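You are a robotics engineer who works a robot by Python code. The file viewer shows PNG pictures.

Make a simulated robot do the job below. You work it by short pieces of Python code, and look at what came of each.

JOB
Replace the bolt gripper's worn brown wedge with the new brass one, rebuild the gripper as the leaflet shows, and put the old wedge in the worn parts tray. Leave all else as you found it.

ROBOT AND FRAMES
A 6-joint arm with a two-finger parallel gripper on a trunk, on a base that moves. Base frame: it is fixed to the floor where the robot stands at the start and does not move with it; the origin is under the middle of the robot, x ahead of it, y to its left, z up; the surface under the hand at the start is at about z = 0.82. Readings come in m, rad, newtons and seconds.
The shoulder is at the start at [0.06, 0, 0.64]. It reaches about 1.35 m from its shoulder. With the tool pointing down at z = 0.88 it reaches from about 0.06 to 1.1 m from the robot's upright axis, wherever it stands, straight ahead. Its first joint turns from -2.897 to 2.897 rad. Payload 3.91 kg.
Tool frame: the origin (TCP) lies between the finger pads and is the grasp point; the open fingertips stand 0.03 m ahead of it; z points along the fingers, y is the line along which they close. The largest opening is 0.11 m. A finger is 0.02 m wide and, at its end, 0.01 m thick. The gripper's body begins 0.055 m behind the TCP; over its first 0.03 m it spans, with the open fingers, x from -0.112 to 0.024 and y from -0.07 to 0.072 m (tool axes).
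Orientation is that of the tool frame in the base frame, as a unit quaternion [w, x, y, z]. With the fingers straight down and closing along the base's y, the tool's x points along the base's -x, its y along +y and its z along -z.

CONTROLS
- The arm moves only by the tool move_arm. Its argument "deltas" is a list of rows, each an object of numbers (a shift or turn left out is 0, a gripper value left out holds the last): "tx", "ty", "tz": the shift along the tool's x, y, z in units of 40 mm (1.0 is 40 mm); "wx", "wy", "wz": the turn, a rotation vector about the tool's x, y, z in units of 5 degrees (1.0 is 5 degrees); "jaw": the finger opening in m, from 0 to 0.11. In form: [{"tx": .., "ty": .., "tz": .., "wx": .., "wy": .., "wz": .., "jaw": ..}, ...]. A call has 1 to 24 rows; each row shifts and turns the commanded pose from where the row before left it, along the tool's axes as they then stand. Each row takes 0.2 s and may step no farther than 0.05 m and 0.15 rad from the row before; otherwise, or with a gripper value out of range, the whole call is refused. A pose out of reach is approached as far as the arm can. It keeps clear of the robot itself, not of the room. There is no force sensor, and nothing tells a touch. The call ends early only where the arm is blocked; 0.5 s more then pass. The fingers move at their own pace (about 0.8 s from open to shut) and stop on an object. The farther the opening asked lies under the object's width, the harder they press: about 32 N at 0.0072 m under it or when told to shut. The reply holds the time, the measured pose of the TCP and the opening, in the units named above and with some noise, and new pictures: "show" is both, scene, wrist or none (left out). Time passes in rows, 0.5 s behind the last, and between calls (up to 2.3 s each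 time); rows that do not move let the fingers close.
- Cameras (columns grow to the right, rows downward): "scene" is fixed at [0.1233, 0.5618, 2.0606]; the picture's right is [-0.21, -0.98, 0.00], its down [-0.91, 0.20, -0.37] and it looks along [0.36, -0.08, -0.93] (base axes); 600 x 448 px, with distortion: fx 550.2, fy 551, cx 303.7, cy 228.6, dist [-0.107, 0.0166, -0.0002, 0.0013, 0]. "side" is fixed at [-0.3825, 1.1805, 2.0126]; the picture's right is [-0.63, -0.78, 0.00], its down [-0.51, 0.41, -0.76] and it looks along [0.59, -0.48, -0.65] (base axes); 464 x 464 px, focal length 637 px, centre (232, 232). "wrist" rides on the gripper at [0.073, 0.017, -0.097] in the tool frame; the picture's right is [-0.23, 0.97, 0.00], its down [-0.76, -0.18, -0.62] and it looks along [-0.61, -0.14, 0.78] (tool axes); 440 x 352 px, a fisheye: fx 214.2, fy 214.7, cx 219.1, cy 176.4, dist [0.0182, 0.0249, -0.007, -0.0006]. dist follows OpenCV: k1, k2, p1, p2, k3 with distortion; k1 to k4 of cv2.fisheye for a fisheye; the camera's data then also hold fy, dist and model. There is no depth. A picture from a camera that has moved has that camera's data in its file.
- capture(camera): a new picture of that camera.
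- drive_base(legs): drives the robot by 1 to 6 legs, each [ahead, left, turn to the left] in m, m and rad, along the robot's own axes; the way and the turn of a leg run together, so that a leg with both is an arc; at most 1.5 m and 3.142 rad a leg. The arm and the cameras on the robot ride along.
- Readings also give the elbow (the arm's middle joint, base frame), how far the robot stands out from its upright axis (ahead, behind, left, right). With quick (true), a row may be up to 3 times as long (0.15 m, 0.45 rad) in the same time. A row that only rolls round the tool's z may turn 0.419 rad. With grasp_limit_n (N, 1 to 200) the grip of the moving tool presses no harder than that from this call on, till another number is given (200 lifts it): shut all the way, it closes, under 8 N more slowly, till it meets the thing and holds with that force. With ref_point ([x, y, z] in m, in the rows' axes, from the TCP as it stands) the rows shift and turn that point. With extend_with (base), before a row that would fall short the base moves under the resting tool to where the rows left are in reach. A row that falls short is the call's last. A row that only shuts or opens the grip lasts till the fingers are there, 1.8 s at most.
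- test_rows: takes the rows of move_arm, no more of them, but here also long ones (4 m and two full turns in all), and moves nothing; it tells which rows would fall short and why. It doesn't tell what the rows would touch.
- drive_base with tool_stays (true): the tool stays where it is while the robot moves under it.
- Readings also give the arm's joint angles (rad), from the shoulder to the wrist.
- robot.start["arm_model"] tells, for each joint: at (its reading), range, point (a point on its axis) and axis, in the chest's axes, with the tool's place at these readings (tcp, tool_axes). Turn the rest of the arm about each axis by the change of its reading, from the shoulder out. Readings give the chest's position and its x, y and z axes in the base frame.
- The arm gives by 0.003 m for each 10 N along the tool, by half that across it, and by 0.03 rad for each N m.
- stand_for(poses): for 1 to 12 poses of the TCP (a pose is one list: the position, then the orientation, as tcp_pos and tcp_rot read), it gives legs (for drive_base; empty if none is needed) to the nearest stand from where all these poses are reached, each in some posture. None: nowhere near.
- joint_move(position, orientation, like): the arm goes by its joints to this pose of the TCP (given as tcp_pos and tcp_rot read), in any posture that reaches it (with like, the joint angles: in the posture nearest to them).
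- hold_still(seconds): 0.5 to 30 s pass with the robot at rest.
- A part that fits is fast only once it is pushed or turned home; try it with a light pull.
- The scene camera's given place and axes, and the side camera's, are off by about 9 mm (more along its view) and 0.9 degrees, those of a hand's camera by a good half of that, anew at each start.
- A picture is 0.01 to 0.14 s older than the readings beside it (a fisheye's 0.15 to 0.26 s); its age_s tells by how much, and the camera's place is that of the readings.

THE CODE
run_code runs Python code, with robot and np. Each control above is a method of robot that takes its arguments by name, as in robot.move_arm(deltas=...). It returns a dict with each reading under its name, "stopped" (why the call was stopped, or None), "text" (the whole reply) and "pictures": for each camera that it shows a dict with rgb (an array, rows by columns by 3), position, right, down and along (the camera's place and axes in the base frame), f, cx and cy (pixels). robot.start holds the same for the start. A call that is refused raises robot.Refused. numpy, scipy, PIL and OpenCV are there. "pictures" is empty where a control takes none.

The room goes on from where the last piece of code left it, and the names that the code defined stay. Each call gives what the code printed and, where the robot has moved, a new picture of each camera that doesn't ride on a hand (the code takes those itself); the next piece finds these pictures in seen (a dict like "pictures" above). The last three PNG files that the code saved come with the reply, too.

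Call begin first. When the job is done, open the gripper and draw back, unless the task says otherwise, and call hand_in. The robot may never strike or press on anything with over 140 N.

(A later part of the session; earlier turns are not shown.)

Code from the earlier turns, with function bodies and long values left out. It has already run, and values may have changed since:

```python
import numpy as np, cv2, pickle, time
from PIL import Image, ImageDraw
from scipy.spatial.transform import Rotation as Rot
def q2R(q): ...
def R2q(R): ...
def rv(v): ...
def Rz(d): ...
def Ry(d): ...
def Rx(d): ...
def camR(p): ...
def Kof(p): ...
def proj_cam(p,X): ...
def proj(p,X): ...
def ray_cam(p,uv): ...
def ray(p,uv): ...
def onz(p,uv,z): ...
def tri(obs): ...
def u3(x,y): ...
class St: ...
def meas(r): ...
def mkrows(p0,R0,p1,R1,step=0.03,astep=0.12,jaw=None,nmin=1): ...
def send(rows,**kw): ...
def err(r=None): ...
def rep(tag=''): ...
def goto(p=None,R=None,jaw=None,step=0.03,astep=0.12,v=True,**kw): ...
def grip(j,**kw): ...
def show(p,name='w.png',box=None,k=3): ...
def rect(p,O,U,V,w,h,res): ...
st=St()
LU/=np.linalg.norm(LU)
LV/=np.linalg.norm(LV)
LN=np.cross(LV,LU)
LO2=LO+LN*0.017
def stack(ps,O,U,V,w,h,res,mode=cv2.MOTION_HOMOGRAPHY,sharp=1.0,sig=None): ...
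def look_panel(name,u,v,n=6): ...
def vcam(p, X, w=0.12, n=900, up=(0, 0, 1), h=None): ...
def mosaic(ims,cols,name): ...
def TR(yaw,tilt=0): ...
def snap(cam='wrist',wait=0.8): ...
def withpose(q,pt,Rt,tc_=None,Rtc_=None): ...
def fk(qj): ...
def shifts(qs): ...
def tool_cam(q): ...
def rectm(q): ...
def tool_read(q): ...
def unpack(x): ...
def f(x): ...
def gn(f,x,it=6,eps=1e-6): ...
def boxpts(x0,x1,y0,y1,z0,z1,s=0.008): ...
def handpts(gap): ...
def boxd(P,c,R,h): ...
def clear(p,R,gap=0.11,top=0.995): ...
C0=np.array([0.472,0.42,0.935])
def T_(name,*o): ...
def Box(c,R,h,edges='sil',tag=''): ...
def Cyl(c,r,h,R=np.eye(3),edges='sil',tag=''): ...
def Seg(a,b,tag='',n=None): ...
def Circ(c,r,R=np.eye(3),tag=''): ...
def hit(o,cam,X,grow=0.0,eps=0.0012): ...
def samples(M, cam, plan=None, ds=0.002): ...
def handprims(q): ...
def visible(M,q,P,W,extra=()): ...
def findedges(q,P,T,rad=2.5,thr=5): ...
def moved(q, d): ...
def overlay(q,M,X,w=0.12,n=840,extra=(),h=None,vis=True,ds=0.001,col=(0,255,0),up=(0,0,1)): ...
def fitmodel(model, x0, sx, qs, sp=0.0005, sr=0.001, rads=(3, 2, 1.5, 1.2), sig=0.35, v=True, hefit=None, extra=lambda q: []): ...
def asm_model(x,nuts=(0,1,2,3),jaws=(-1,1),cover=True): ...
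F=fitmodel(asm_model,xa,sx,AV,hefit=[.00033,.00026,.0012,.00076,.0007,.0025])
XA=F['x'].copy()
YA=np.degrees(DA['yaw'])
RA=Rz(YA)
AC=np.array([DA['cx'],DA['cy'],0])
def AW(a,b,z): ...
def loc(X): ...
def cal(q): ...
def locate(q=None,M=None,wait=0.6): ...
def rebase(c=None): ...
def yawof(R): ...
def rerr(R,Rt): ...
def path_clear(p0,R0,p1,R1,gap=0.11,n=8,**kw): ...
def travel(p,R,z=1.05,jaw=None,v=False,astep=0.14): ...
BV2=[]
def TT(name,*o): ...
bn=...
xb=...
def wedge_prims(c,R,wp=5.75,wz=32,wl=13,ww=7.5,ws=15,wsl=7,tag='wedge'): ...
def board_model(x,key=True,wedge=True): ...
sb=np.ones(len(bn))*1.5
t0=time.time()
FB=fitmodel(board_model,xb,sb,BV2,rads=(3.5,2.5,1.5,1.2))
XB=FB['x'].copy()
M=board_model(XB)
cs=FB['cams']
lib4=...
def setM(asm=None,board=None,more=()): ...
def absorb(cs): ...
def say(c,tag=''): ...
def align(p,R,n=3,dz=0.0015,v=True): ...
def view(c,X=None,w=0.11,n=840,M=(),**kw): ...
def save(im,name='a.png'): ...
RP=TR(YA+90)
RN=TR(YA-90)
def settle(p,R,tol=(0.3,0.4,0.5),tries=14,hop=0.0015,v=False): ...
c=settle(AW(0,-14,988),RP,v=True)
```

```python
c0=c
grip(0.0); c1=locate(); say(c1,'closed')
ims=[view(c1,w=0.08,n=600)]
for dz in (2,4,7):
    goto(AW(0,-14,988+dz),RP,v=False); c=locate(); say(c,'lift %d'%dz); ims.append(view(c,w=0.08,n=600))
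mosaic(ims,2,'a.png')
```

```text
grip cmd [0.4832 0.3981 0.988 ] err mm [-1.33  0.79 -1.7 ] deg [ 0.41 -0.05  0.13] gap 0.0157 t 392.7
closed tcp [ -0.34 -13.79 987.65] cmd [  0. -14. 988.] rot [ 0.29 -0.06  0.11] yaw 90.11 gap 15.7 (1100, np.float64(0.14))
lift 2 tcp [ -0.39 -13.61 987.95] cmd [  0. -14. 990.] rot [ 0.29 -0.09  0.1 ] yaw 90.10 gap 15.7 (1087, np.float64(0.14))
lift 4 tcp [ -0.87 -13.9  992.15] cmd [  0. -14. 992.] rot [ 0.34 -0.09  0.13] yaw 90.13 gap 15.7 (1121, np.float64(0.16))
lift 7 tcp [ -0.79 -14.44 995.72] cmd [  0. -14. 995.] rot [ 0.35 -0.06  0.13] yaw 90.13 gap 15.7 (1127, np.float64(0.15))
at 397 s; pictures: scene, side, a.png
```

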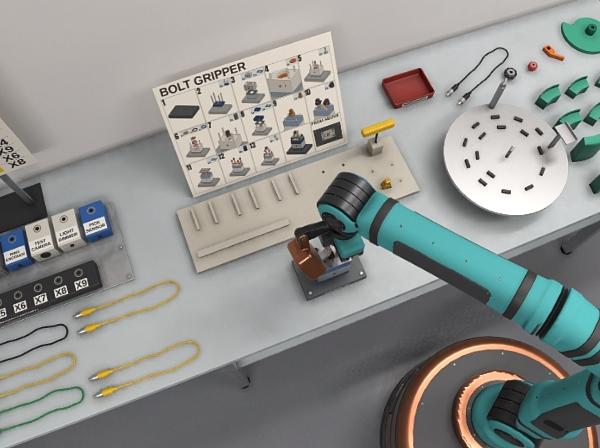

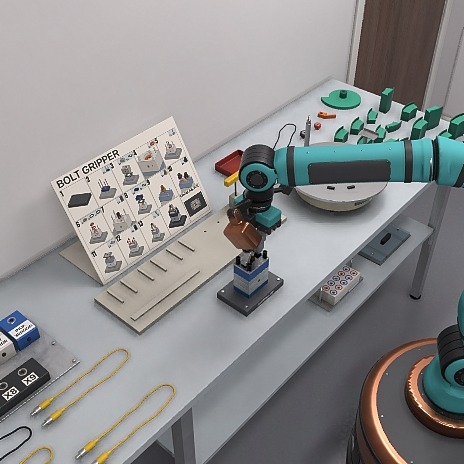

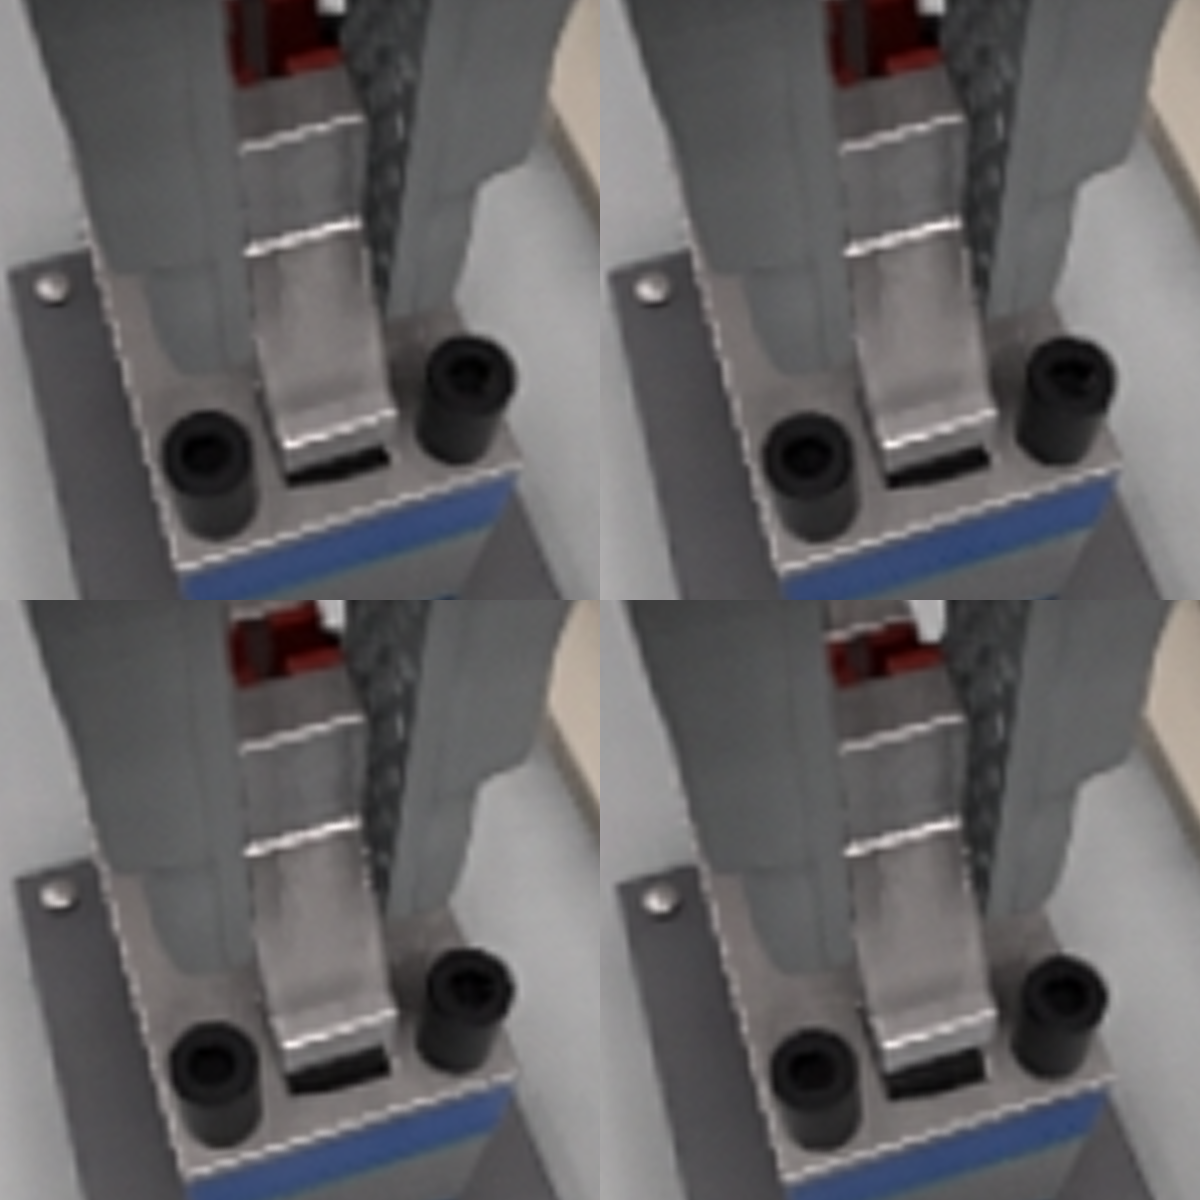

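```python
G={'jawR':c1}
ims=[]
for dz,db in ((14,0),(30,0),(45,25)):
    if db: goto(AW(0,-14,1075),RP,v=False); goto(AW(0,-14+35,1075),RP,v=False)
    else: goto(AW(0,-14,988+dz),RP,v=False,step=0.004)
    setM(dict(jaws=(1,))); c=locate(); say(c,'lift %d'%dz); ims.append(view(c,AW(0,-20,940),w=0.07,n=600))
mosaic(ims,3,'a.png')
```

```text
lift 14 tcp [  -1.23  -13.54 1002.61] cmd [   0.  -14. 1002.] rot [ 0.39 -0.09  0.1 ] yaw 90.10 gap 15.7 (1165, np.float64(0.14))
lift 30 tcp [   0.19  -13.57 1018.31] cmd [   0.  -14. 1018.] rot [ 0.36 -0.03  0.12] yaw 90.12 gap 15.7 (1182, np.float64(0.15))
lift 45 tcp [   0.79   22.04 1072.75] cmd [  -0.   21. 1075.] rot [ 0.31 -0.09  0.07] yaw 90.07 gap 15.7 (1460, np.float64(0.16))
at 402 s; pictures: scene, side, a.png
```

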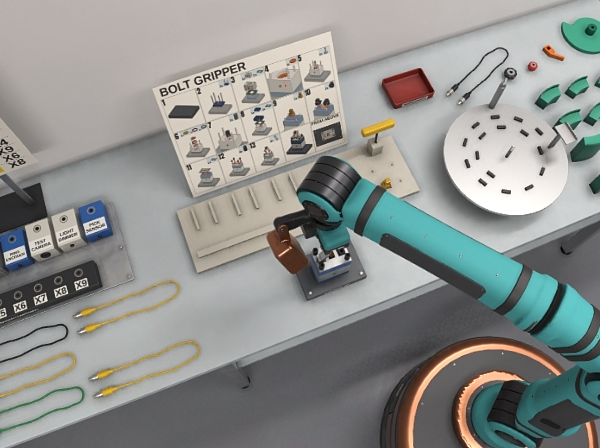

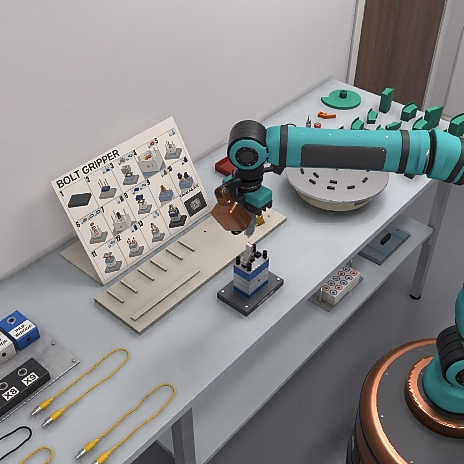

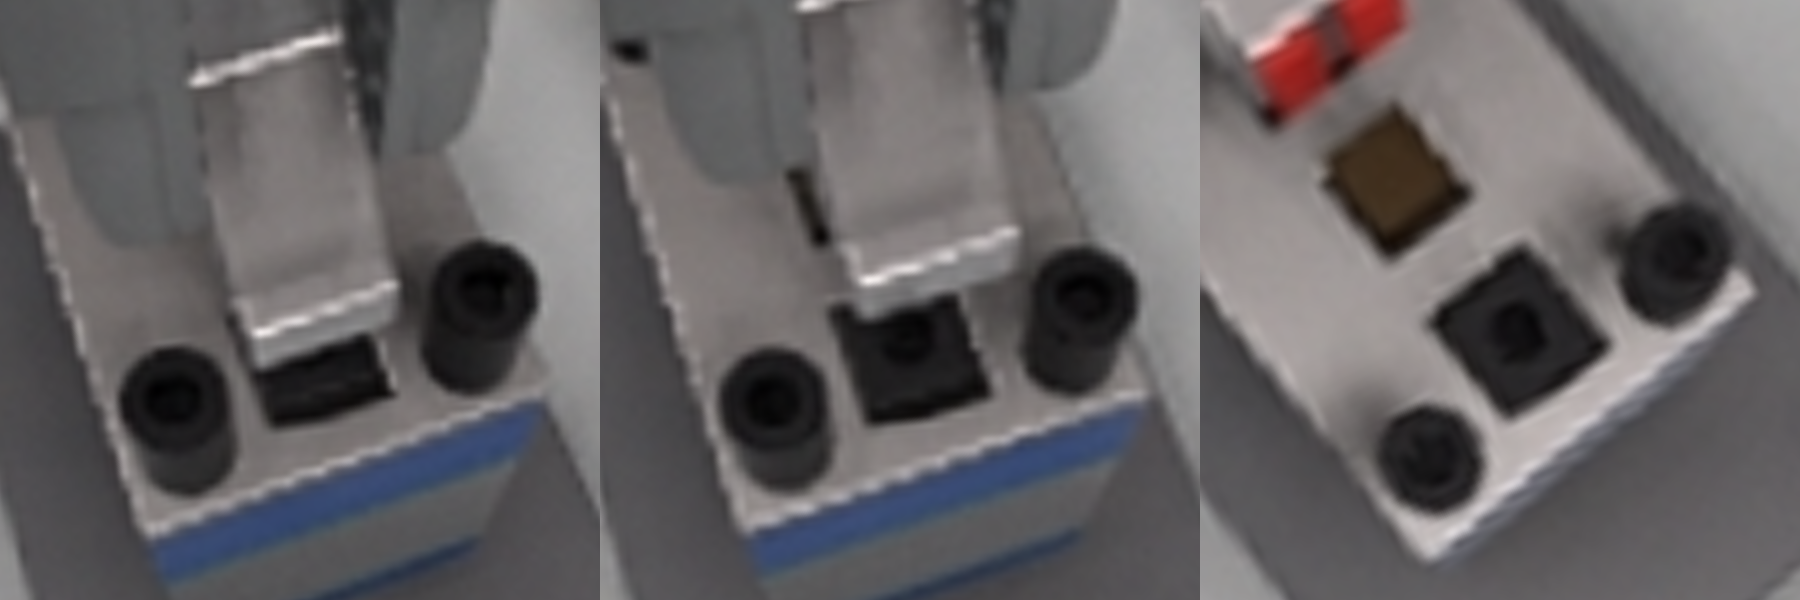

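```python
HV=[cal(st.pics[-2]),cal(st.pics[-1])]
goto(AW(0,-45,1075),RP,v=False); goto(AW(0,-45,1030),RP,v=False); HV.append(cal(snap()))
goto(AW(-25,-40,1030),TR(YA+50),v=False); HV.append(cal(snap()))
goto(AW(-20,-20,1065),TR(YA+20),v=False); HV.append(cal(snap()))
goto(AW(0,-45,1070),RP,v=False)
HV=[locate(q) for q in HV]
def enh(im,g=2.5): return np.clip(255*(im/255.*g)**0.9,0,255).astype(np.uint8)
def ortho(c,a,b,z,w=30,res=0.05,g=3):
    return enh(rect(c,AW(a+w/2,b+w/2,z),-RA[:,1],-RA[:,0],w/1000,w/1000,res/1000),g)
def grid(im,w=30,step=5):
    im=im.copy(); n=im.shape[0]
    for t in np.arange(-w/2,w/2+.1,step):
        for s in np.arange(-w/2,w/2+.1,step): cv2.circle(im,(int(round(n/2+t*n/w)),int(round(n/2+s*n/w))),2 if (t or s) else 4,(255,0,0),-1)
    return im
mosaic([grid(ortho(c,0,-22,937)) for c in HV],3,'a.png')
```

```text
at 413 s; pictures: scene, side, a.png
```

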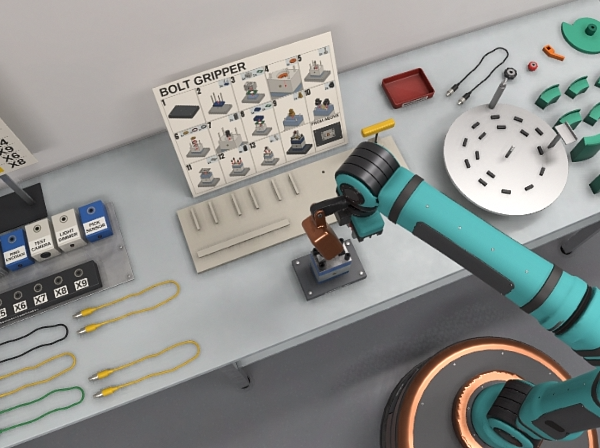

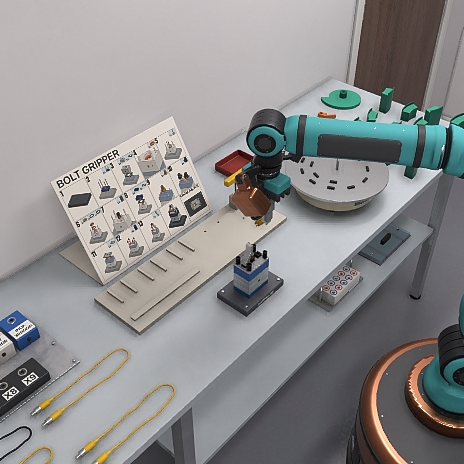

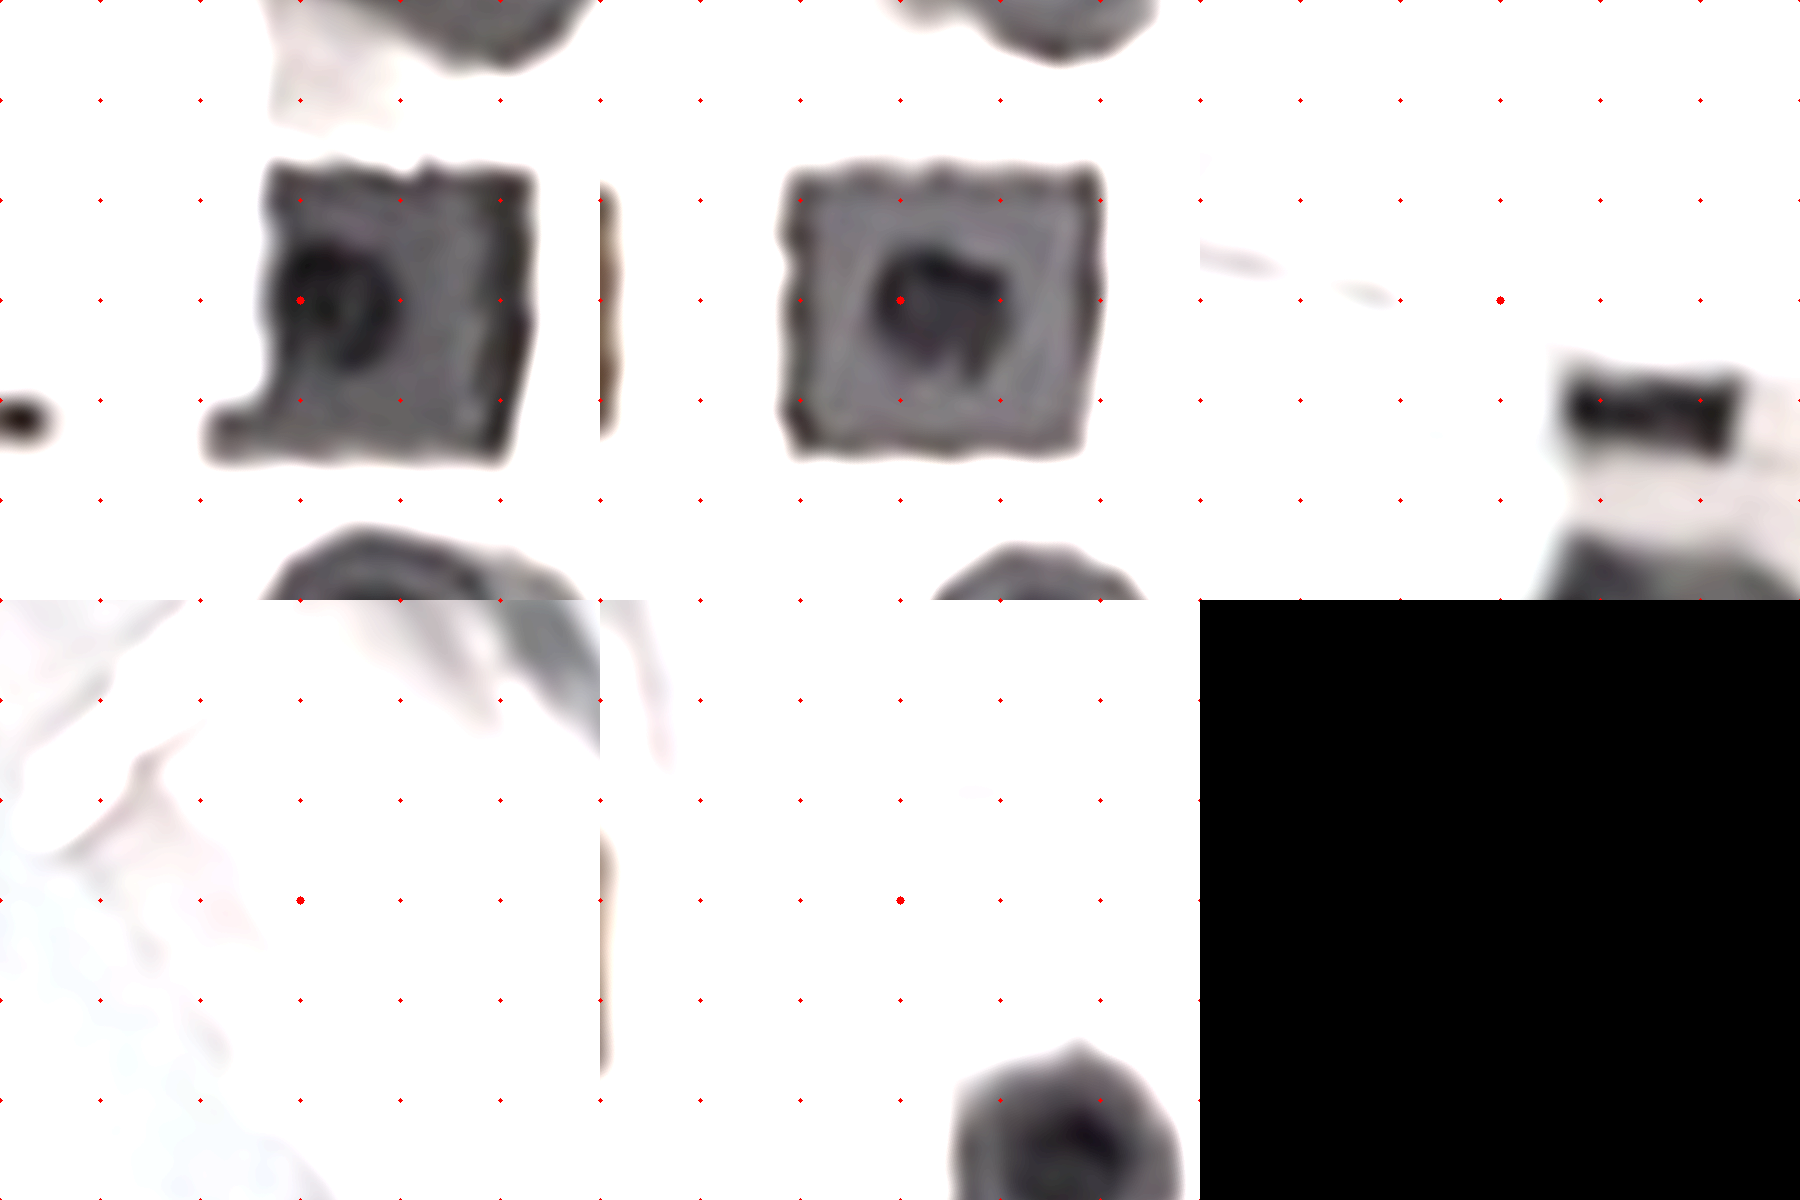

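```python
def onplane(v,uv,ax,val):
    d=ray(v,uv)[0]@RA; o=(v['position']-AC)@RA; t=(val/1000-o[ax])/d[ax]; return np.round((o+t*d)*1000,2)
V={i:vcam(F['cams'][i],C0,0.14,840) for i in (0,9,4,12,1)}
print('foot bottom',onplane(V[0],(600,402),0,-8),onplane(V[0],(365,409),0,-8),onplane(V[9],(1335-840,512),1,-32),onplane(V[4],(375,1316-840),1,32))
print('foot top',onplane(V[0],(580,347),0,-8),onplane(V[0],(388,352),0,-8),onplane(V[9],(1335-840,441),1,-32))
def intool(c,X): return c['tR'].T@(np.array(X)-c['tp'])
pegT=intool(c1,AW(-0.3,-24,937.5)); print(pegT)
RJ=RP.copy()
def tool_for(X,ptool,R): return np.array(X)-R@ptool
Rj=c1['tR']  # tool attitude in which the finger is upright
hole2=AW(239.95,-140.0,834.6); hole1=AW(239.95,-85.05,834.6)
P=tool_for(hole2,pegT,Rj); print(loc(P),path_clear(P+[0,0,.1],Rj,P,Rj,0.016))
st.extra=lambda c:[Box(c['tp']+c['tR']@[0.004,0,0.025],c['tR'],[0.016,0.009,0.03],None)]
travel(P+[0,0,0.035],Rj,z=1.07)
c=align(P+[0,0,0.020],Rj)
save(view(c,hole2+[0,0,0.01],M=st.M,extra=handprims(c)+st.extra(c),ds=0.003,w=0.16))
```

```text
foot bottom [ -8.   -20.86 937.22] [ -8.    18.51 937.53] [ -1.08 -32.   939.37] [  1.81  32.   938.75]
foot top [ -8.   -16.93 947.27] [ -8.    14.6  947.52] [ -1.33 -32.   950.25]
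[0.0105 0.     0.0501]
[ 239.91 -129.79  884.75] {'table': 0.025, 'asm': 0.124, 'jaws': 0.143, 'leaf': 0.034, 'key': -0.001, 'turn': 0.124}
align [ 0.33 -1.19 -0.29] tcp [ 240.42 -130.83  904.8 ] cmd [ 239.91 -129.79  904.75] rot [0.34 0.1  0.09] yaw 90.20 gap 15.7 (248, np.float64(0.14))
at 421 s; pictures: scene, side, a.png
```

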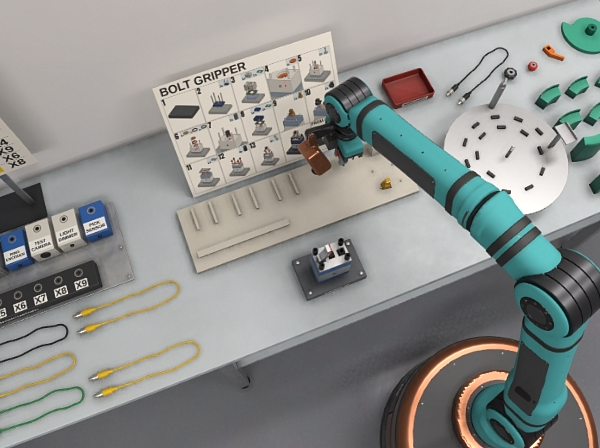

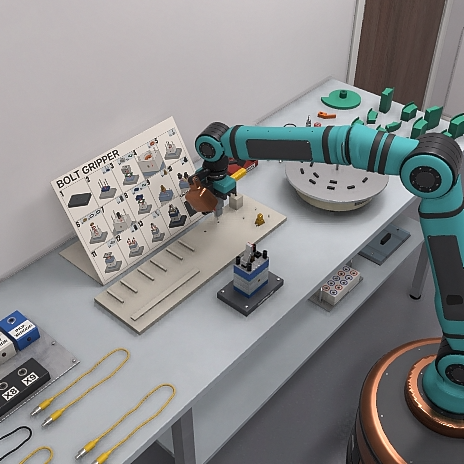

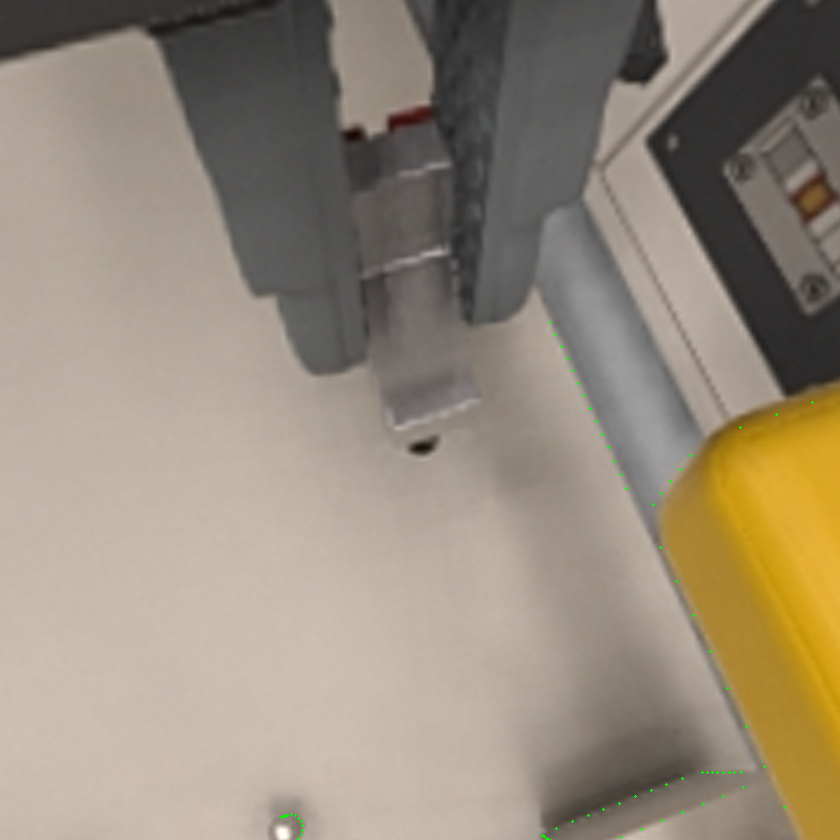

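```python
print(c['fit'])
def clear(p,R,gap=0.11,top=0.995):
    P=handpts(gap)@R.T+p
    o=dict(table=P[:,2].min()-0.835,
      asm=boxd(P,AW(0,0,885),RA,np.array([.026,.038,.066])).min(),
      leaf=boxd(P,LO2+LU*.21+LV*.15,np.stack([LU,LV,LN],1),np.array([.215,.155,.004])).min(),
      key=min(boxd(P,AW(251,-227,940.6),RA,np.array([.009,.042,.010])).min(),boxd(P,AW(250,-230,855),RA,np.array([.015,.015,.02])).min()),
      turn=boxd(P,np.array([.64,-.05,.86]),np.eye(3),np.array([.16,.16,.05])).min())
    return {k:round(float(v),3) for k,v in o.items()}
print(clear(P,Rj,0.03))
def descend(P,R,hs,lag=1.6,v=True):
    for h in hs:
        goto(P+[0,0,h/1000],R,v=False,step=0.002); c=locate(); e=(c['tp']-st.p)@RA*1000
        if v: print('h',h,'off',np.round(e,2),'rot',np.round(RA.T@rerr(c['tR'],R),2),'gap %.1f'%(c['gap']*1000),c['fit'][0])
        if e[2]>lag: return c,False
    return c,True
c,ok=descend(P,Rj,[15,12,10,8,6,4,2,0.5])
print(ok); save(view(c,hole2+[0,0,0.01],w=0.1))
```

```text
(248, np.float64(0.14), array([-0.14, -0.45,  0.13]), array([0.07, 0.06, 0.12]))
{'table': 0.02, 'asm': 0.129, 'leaf': 0.034, 'key': 0.014, 'turn': 0.124}
h 15 off [ 0.84 -0.76  0.16] rot [-0.34 -0.1   0.06] gap 15.7 230
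h 12 off [ 0.03 -0.36 -0.54] rot [-0.42 -0.14  0.15] gap 15.7 249
h 10 off [-0.18 -0.28 -0.08] rot [-0.41 -0.14  0.11] gap 15.7 265
h 8 off [-0.34 -0.18  0.42] rot [-0.37 -0.12  0.08] gap 15.7 271
h 6 off [-0.53 -0.07  0.62] rot [-0.36 -0.19  0.1 ] gap 15.7 270
h 4 off [-0.45 -0.83  0.08] rot [-0.36 -0.12  0.12] gap 15.7 256
h 2 off [-0.62 -1.05  1.34] rot [-0.13 -0.3   0.12] gap 15.7 261
h 0.5 off [-0.64 -1.2   1.07] rot [-0.09 -0.34  0.1 ] gap 15.7 259
True
at 431 s; pictures: scene, side, a.png
```

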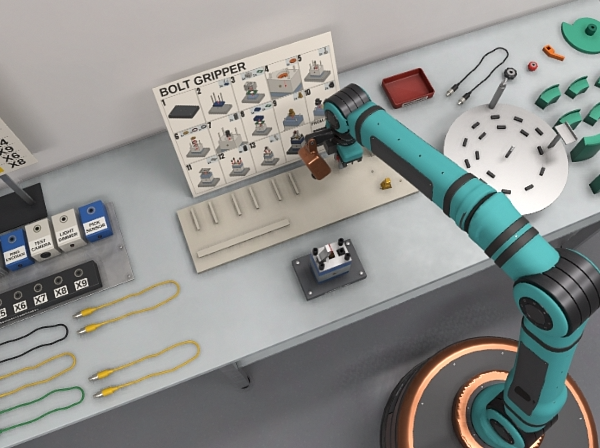

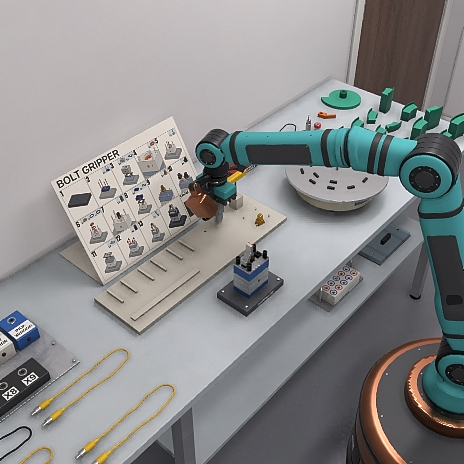

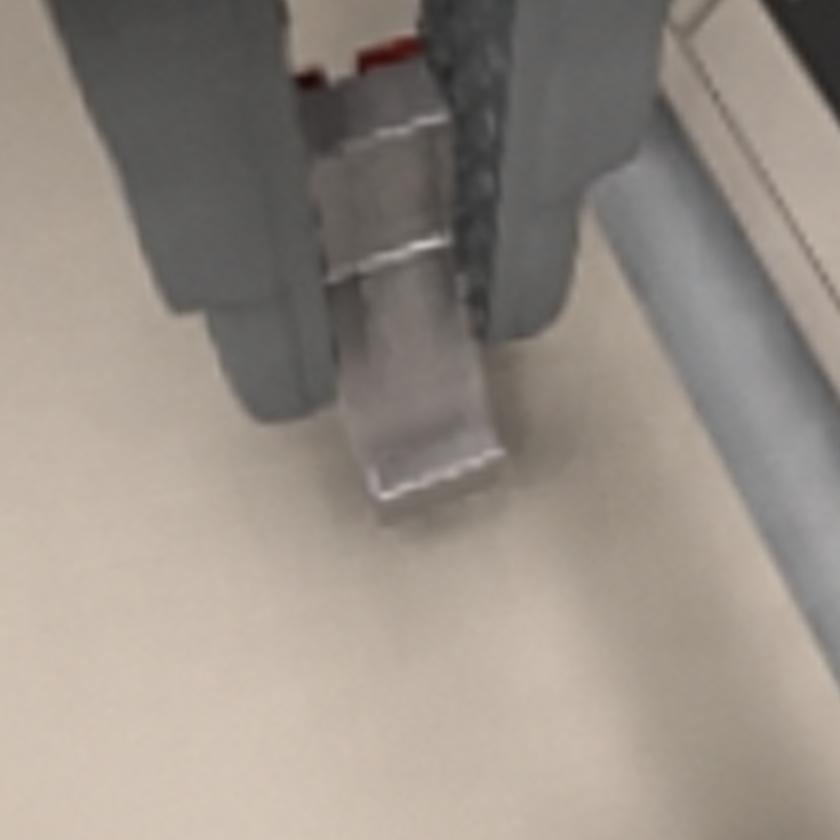

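```python
c,ok=descend(P,Rj,[-0.7,-2],lag=2.5); print(loc(c['tp']),loc(P))
save(view(c,hole2+[0,0,0.01],w=0.1))
```

```text
h -0.7 off [-0.48 -1.4   1.57] rot [-0.05 -0.26  0.17] gap 15.7 253
h -2 off [-0.45 -0.92  1.27] rot [-0.26 -0.21  0.06] gap 15.7 273
[ 239.46 -130.71  884.02] [ 239.91 -129.79  884.75]
at 433 s; pictures: scene, side, a.png
```

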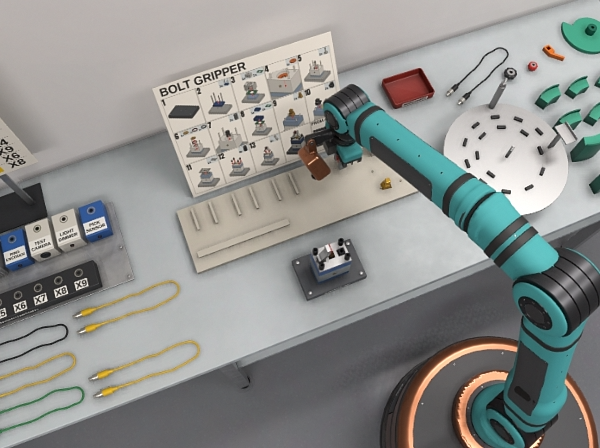

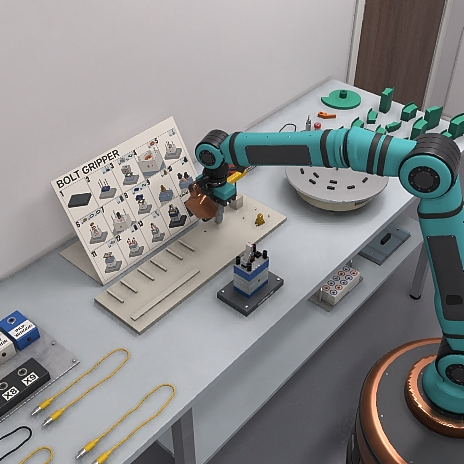

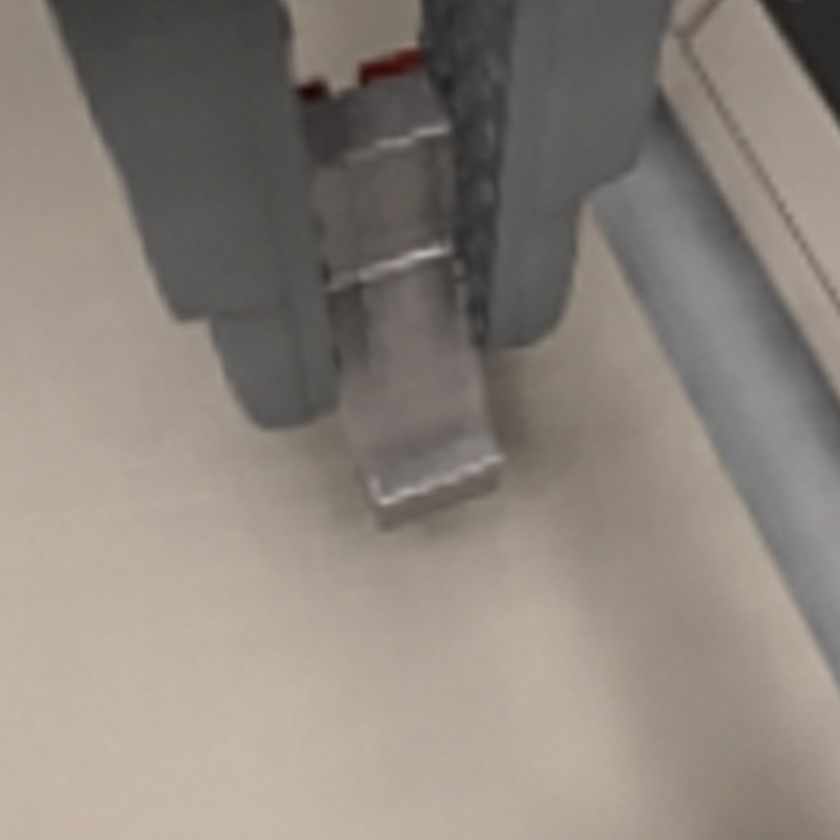

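```python
c,ok=descend(P,Rj,[-3.2,-4.4],lag=2.4); print(loc(c['tp']),loc(P))
save(view(c,hole2+[0,0,0.01],w=0.1))
```

```text
h -3.2 off [-0.56 -1.02  2.51] rot [-0.16 -0.3   0.08] gap 15.7 266
[ 239.34 -130.81  884.06] [ 239.91 -129.79  884.75]
at 434 s; pictures: scene, side, a.png
```

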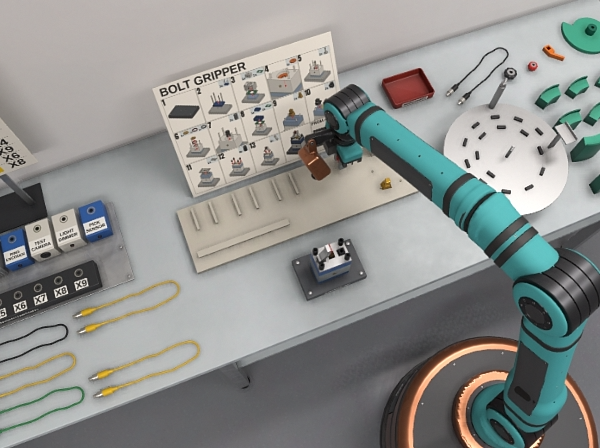

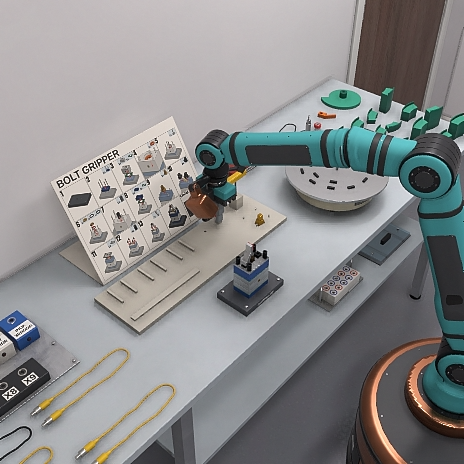

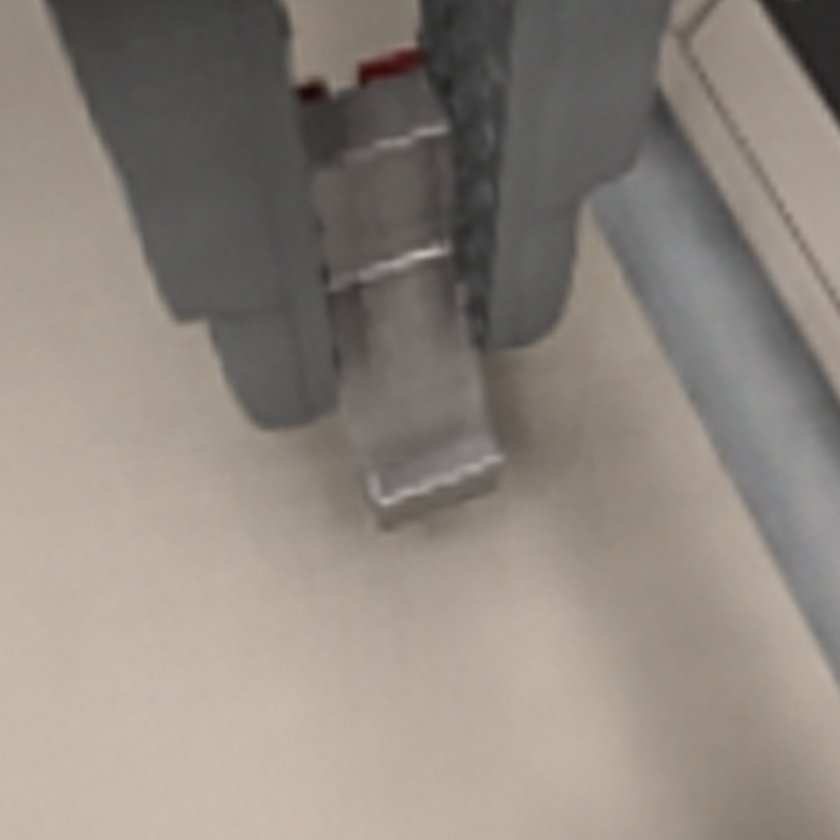

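```python
G['jawR_park']=c
goto(c['tp']-[0,0,0.0005],Rj,v=False); c=locate(); say(c); G['jawR_park2']=c
grip(0.028); st.extra=lambda c:[]; c=locate(); say(c); i1=view(c,hole2+[0,0,0.02],w=0.1)
goto(st.p+[0,0,0.05],step=0.01); c=locate(); i2=view(c,hole2+[0,0,0.02],w=0.1)
mosaic([i1,i2],2,'a.png')
```

```text
tcp [ 239.09 -131.29  884.1 ] cmd [ 239.34 -130.81  883.56] rot [ 0.2  -0.5   0.19] yaw 90.31 gap 15.7 (262, np.float64(0.1))
grip cmd [0.7385 0.3221 0.8836] err mm [-1.59 -0.01 -1.36] deg [-0.2  -0.22  0.27] gap 0.0274 t 435.7
 tcp [ 238.49 -131.97  883.55] cmd [ 239.34 -130.81  883.56] rot [-0.31 -0.28  0.24] yaw 90.36 gap 27.4 (279, np.float64(0.1))
 cmd [0.7385 0.3221 0.9336] err mm [-2.39 -0.81 -2.06] deg [-0.2  -0.22  0.27] gap 0.0274 t 437.8
at 438 s; pictures: scene, side, a.png
```

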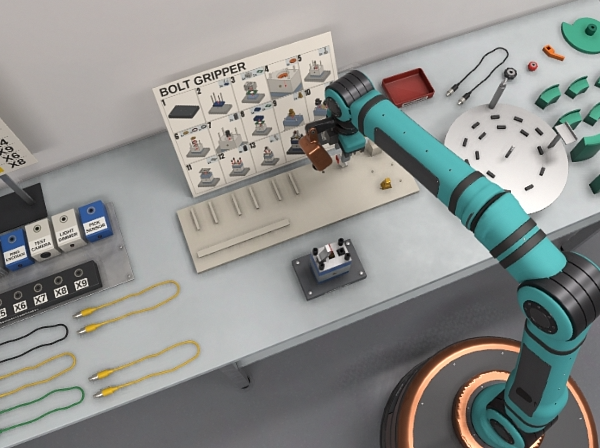

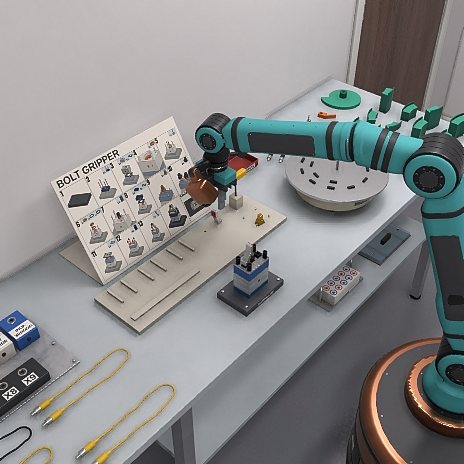

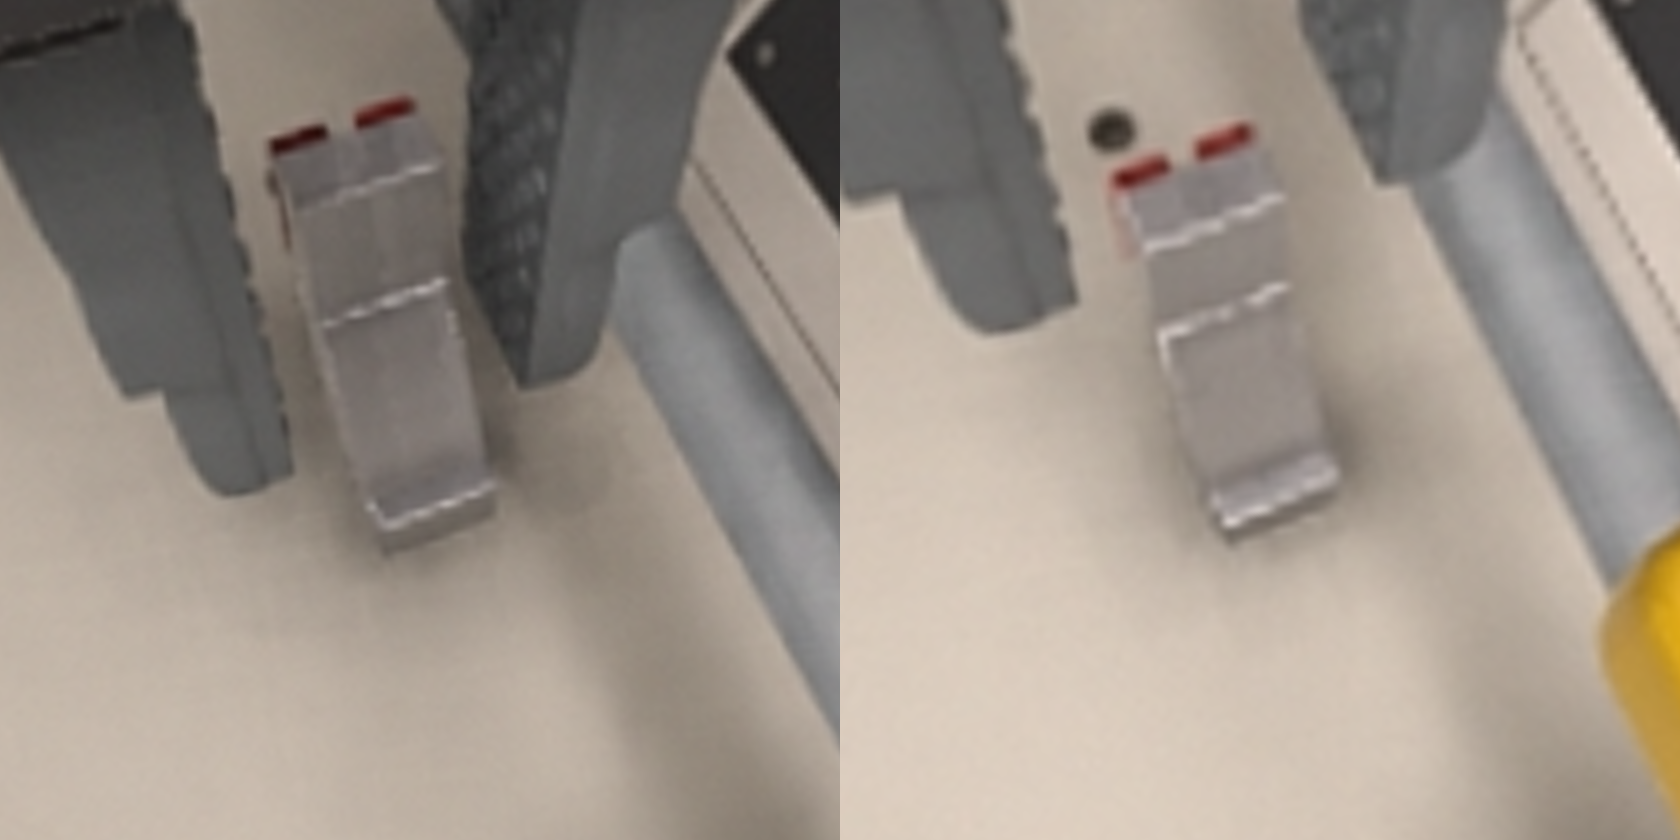

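```python
travel(AW(0,14,1030),RN,z=1.07,jaw=0.030)
c=align(AW(0,14,1028),RN)
c=settle(AW(0,14,988),RN)
grip(0.0); c1=locate(); say(c1,'closed'); G['jawL']=c1
ims=[view(c1,w=0.08,n=600)]
for dz in (2,3,4,7,14,30):
    goto(AW(0,14,988+dz),RN,v=False,step=0.004); c=locate(); say(c,'lift %d'%dz)
    if dz in(7,30): ims.append(view(c,w=0.08,n=600))
setM(dict(jaws=()))
goto(AW(0,-10,1050),RN,v=False); c=locate()
ims+=[grid(ortho(c,0,24,938.2)),grid(ortho(locate(cal(st.pics[-2])),0,24,938.2)),view(c,AW(0,0,935),w=0.1,n=600)]
mosaic(ims,3,'a.png')
```

```text
align [ 0.58 -0.32  0.72] tcp [   0.49   13.78 1028.66] cmd [  -0.   14. 1028.] rot [-0.02  0.13 -0.12] yaw -90.12 gap 29.6 (1010, np.float64(0.17))
settle(14) tcp [ -0.5   13.47 987.17] cmd [ -0.  14. 988.] rot [ 0.11 -0.28  0.31] yaw -89.69 gap 29.6 (890, np.float64(0.17))
grip cmd [0.4786 0.4257 0.988 ] err mm [-0.84 -2.23 -1.2 ] deg [ 0.01 -0.16  0.38] gap 0.0157 t 470.1
closed tcp [ -0.29  12.72 987.42] cmd [ -0.  14. 988.] rot [ 0.04 -0.24  0.31] yaw -89.69 gap 15.7 (885, np.float64(0.19))
lift 2 tcp [ -0.4   13.   987.82] cmd [ -0.  14. 990.] rot [ 0.07 -0.23  0.31] yaw -89.69 gap 15.7 (900, np.float64(0.19))
lift 3 tcp [ -0.52  12.92 987.97] cmd [ -0.  14. 991.] rot [ 0.14 -0.27  0.27] yaw -89.73 gap 15.7 (886, np.float64(0.19))
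lift 4 tcp [ -0.75  12.87 991.77] cmd [ -0.  14. 992.] rot [ 0.08 -0.19  0.31] yaw -89.69 gap 15.7 (880, np.float64(0.18))
lift 7 tcp [ -0.35  11.95 994.2 ] cmd [ -0.  14. 995.] rot [ 0.06 -0.15  0.29] yaw -89.71 gap 15.7 (874, np.float64(0.18))
lift 14 tcp [  -0.63   12.28 1000.16] cmd [  -0.   14. 1002.] rot [ 0.08 -0.2   0.28] yaw -89.72 gap 15.7 (895, np.float64(0.17))
lift 30 tcp [   0.26   12.81 1018.81] cmd [  -0.   14. 1018.] rot [-0.01 -0.14  0.31] yaw -89.69 gap 15.7 (914, np.float64(0.18))
at 480 s; pictures: scene, side, a.png
```

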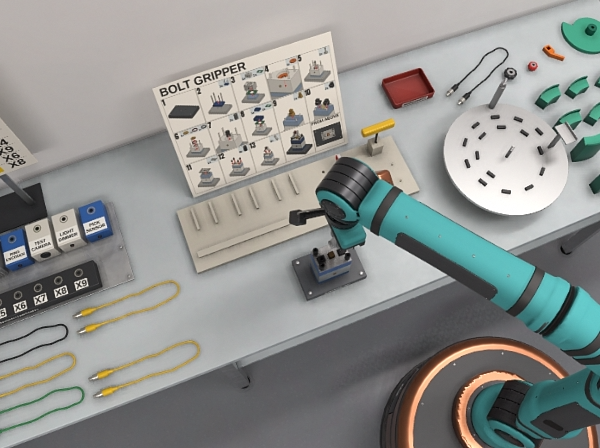

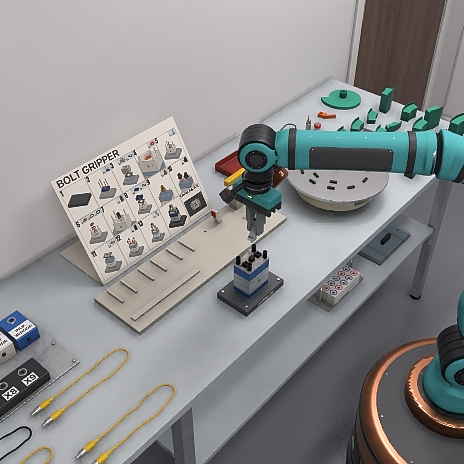

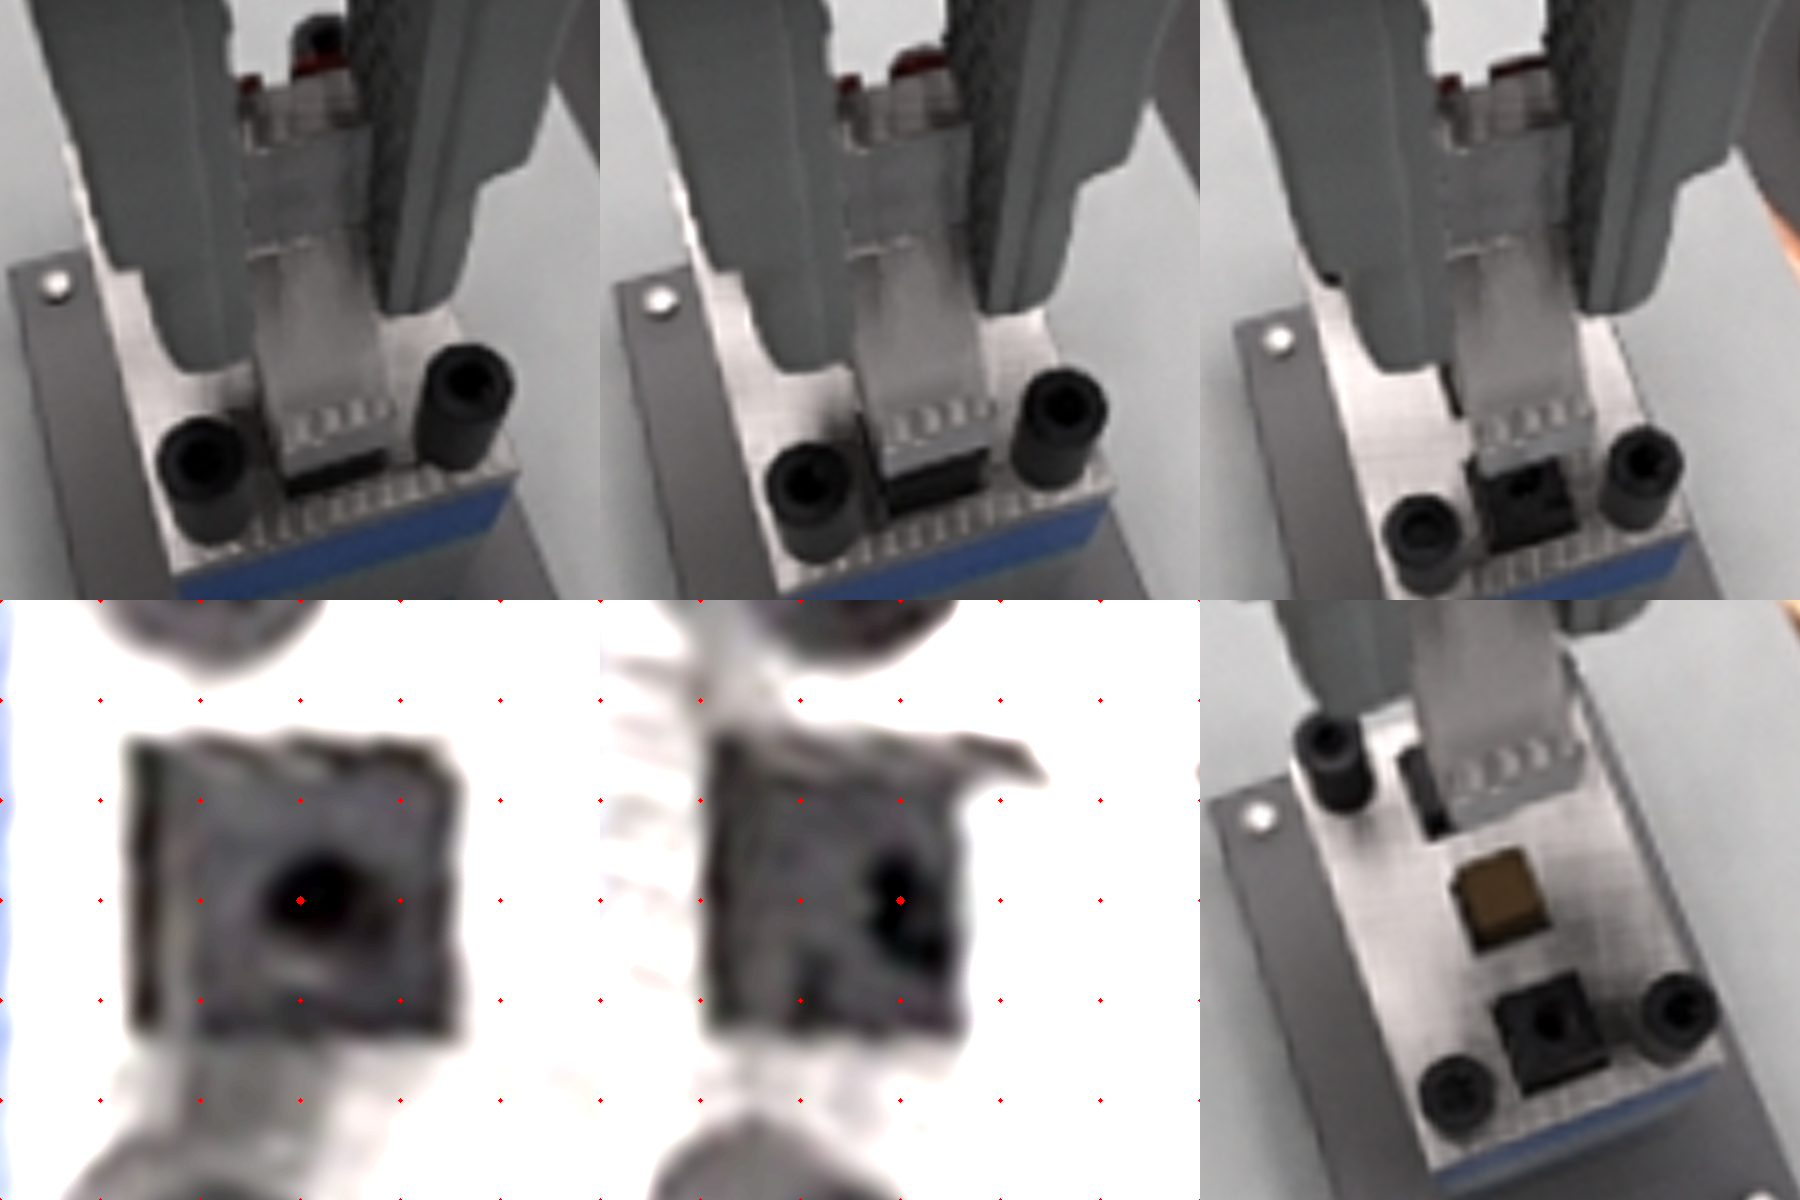

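```python
pegTL=np.array([0.0100,0.0,0.0492]); Rj=Rz(180)@G['jawL']['tR']
P=tool_for(hole1,pegTL,Rj); print(loc(P),clear(P,Rj,0.03))
st.extra=lambda c:[Box(c['tp']+c['tR']@[0.004,0,0.025],c['tR'],[0.016,0.009,0.03],None)]
parked=[Box(AW(240,-134,861),RA,[0.009,0.015,0.027],None)]
setM(more=parked)
travel(P+[0,0,0.075],Rj,z=1.07); goto(P+[0,0,0.025],Rj,v=False,step=0.015)
c=align(P+[0,0,0.016],Rj,n=5); print(c['fit'])
c,ok=descend(P,Rj,[12,10,8,6,4,2,0.5,-1],lag=2.2)
print(ok,loc(c['tp'])); save(view(c,hole1+[0,0,0.01],w=0.12))
```

```text
[240.1  -75.02 883.79] {'table': 0.019, 'asm': 0.129, 'leaf': 0.033, 'key': 0.02, 'turn': 0.175}
align [ 0.05 -0.49  0.52] tcp [239.4  -75.42 899.96] cmd [240.1  -75.02 899.79] rot [-0.01 -0.12 -0.21] yaw 90.11 gap 15.7 (182, np.float64(0.07))
(182, np.float64(0.07), array([ 0.08,  0.34, -0.62]), array([0.13, 0.3 , 0.12]))
h 12 off [-0.65 -0.19  0.09] rot [-0.1  -0.09 -0.17] gap 15.7 176
h 10 off [ 0.02 -0.65 -0.22] rot [-0.03 -0.09 -0.23] gap 15.7 169
h 8 off [-0.48  0.14  1.15] rot [-0.04 -0.18 -0.22] gap 15.7 169
h 6 off [-0.33  0.37  2.66] rot [0.   0.13 0.44] gap 15.7 168
False [239.78 -74.64 892.45]
at 500 s; pictures: scene, side, a.png
```

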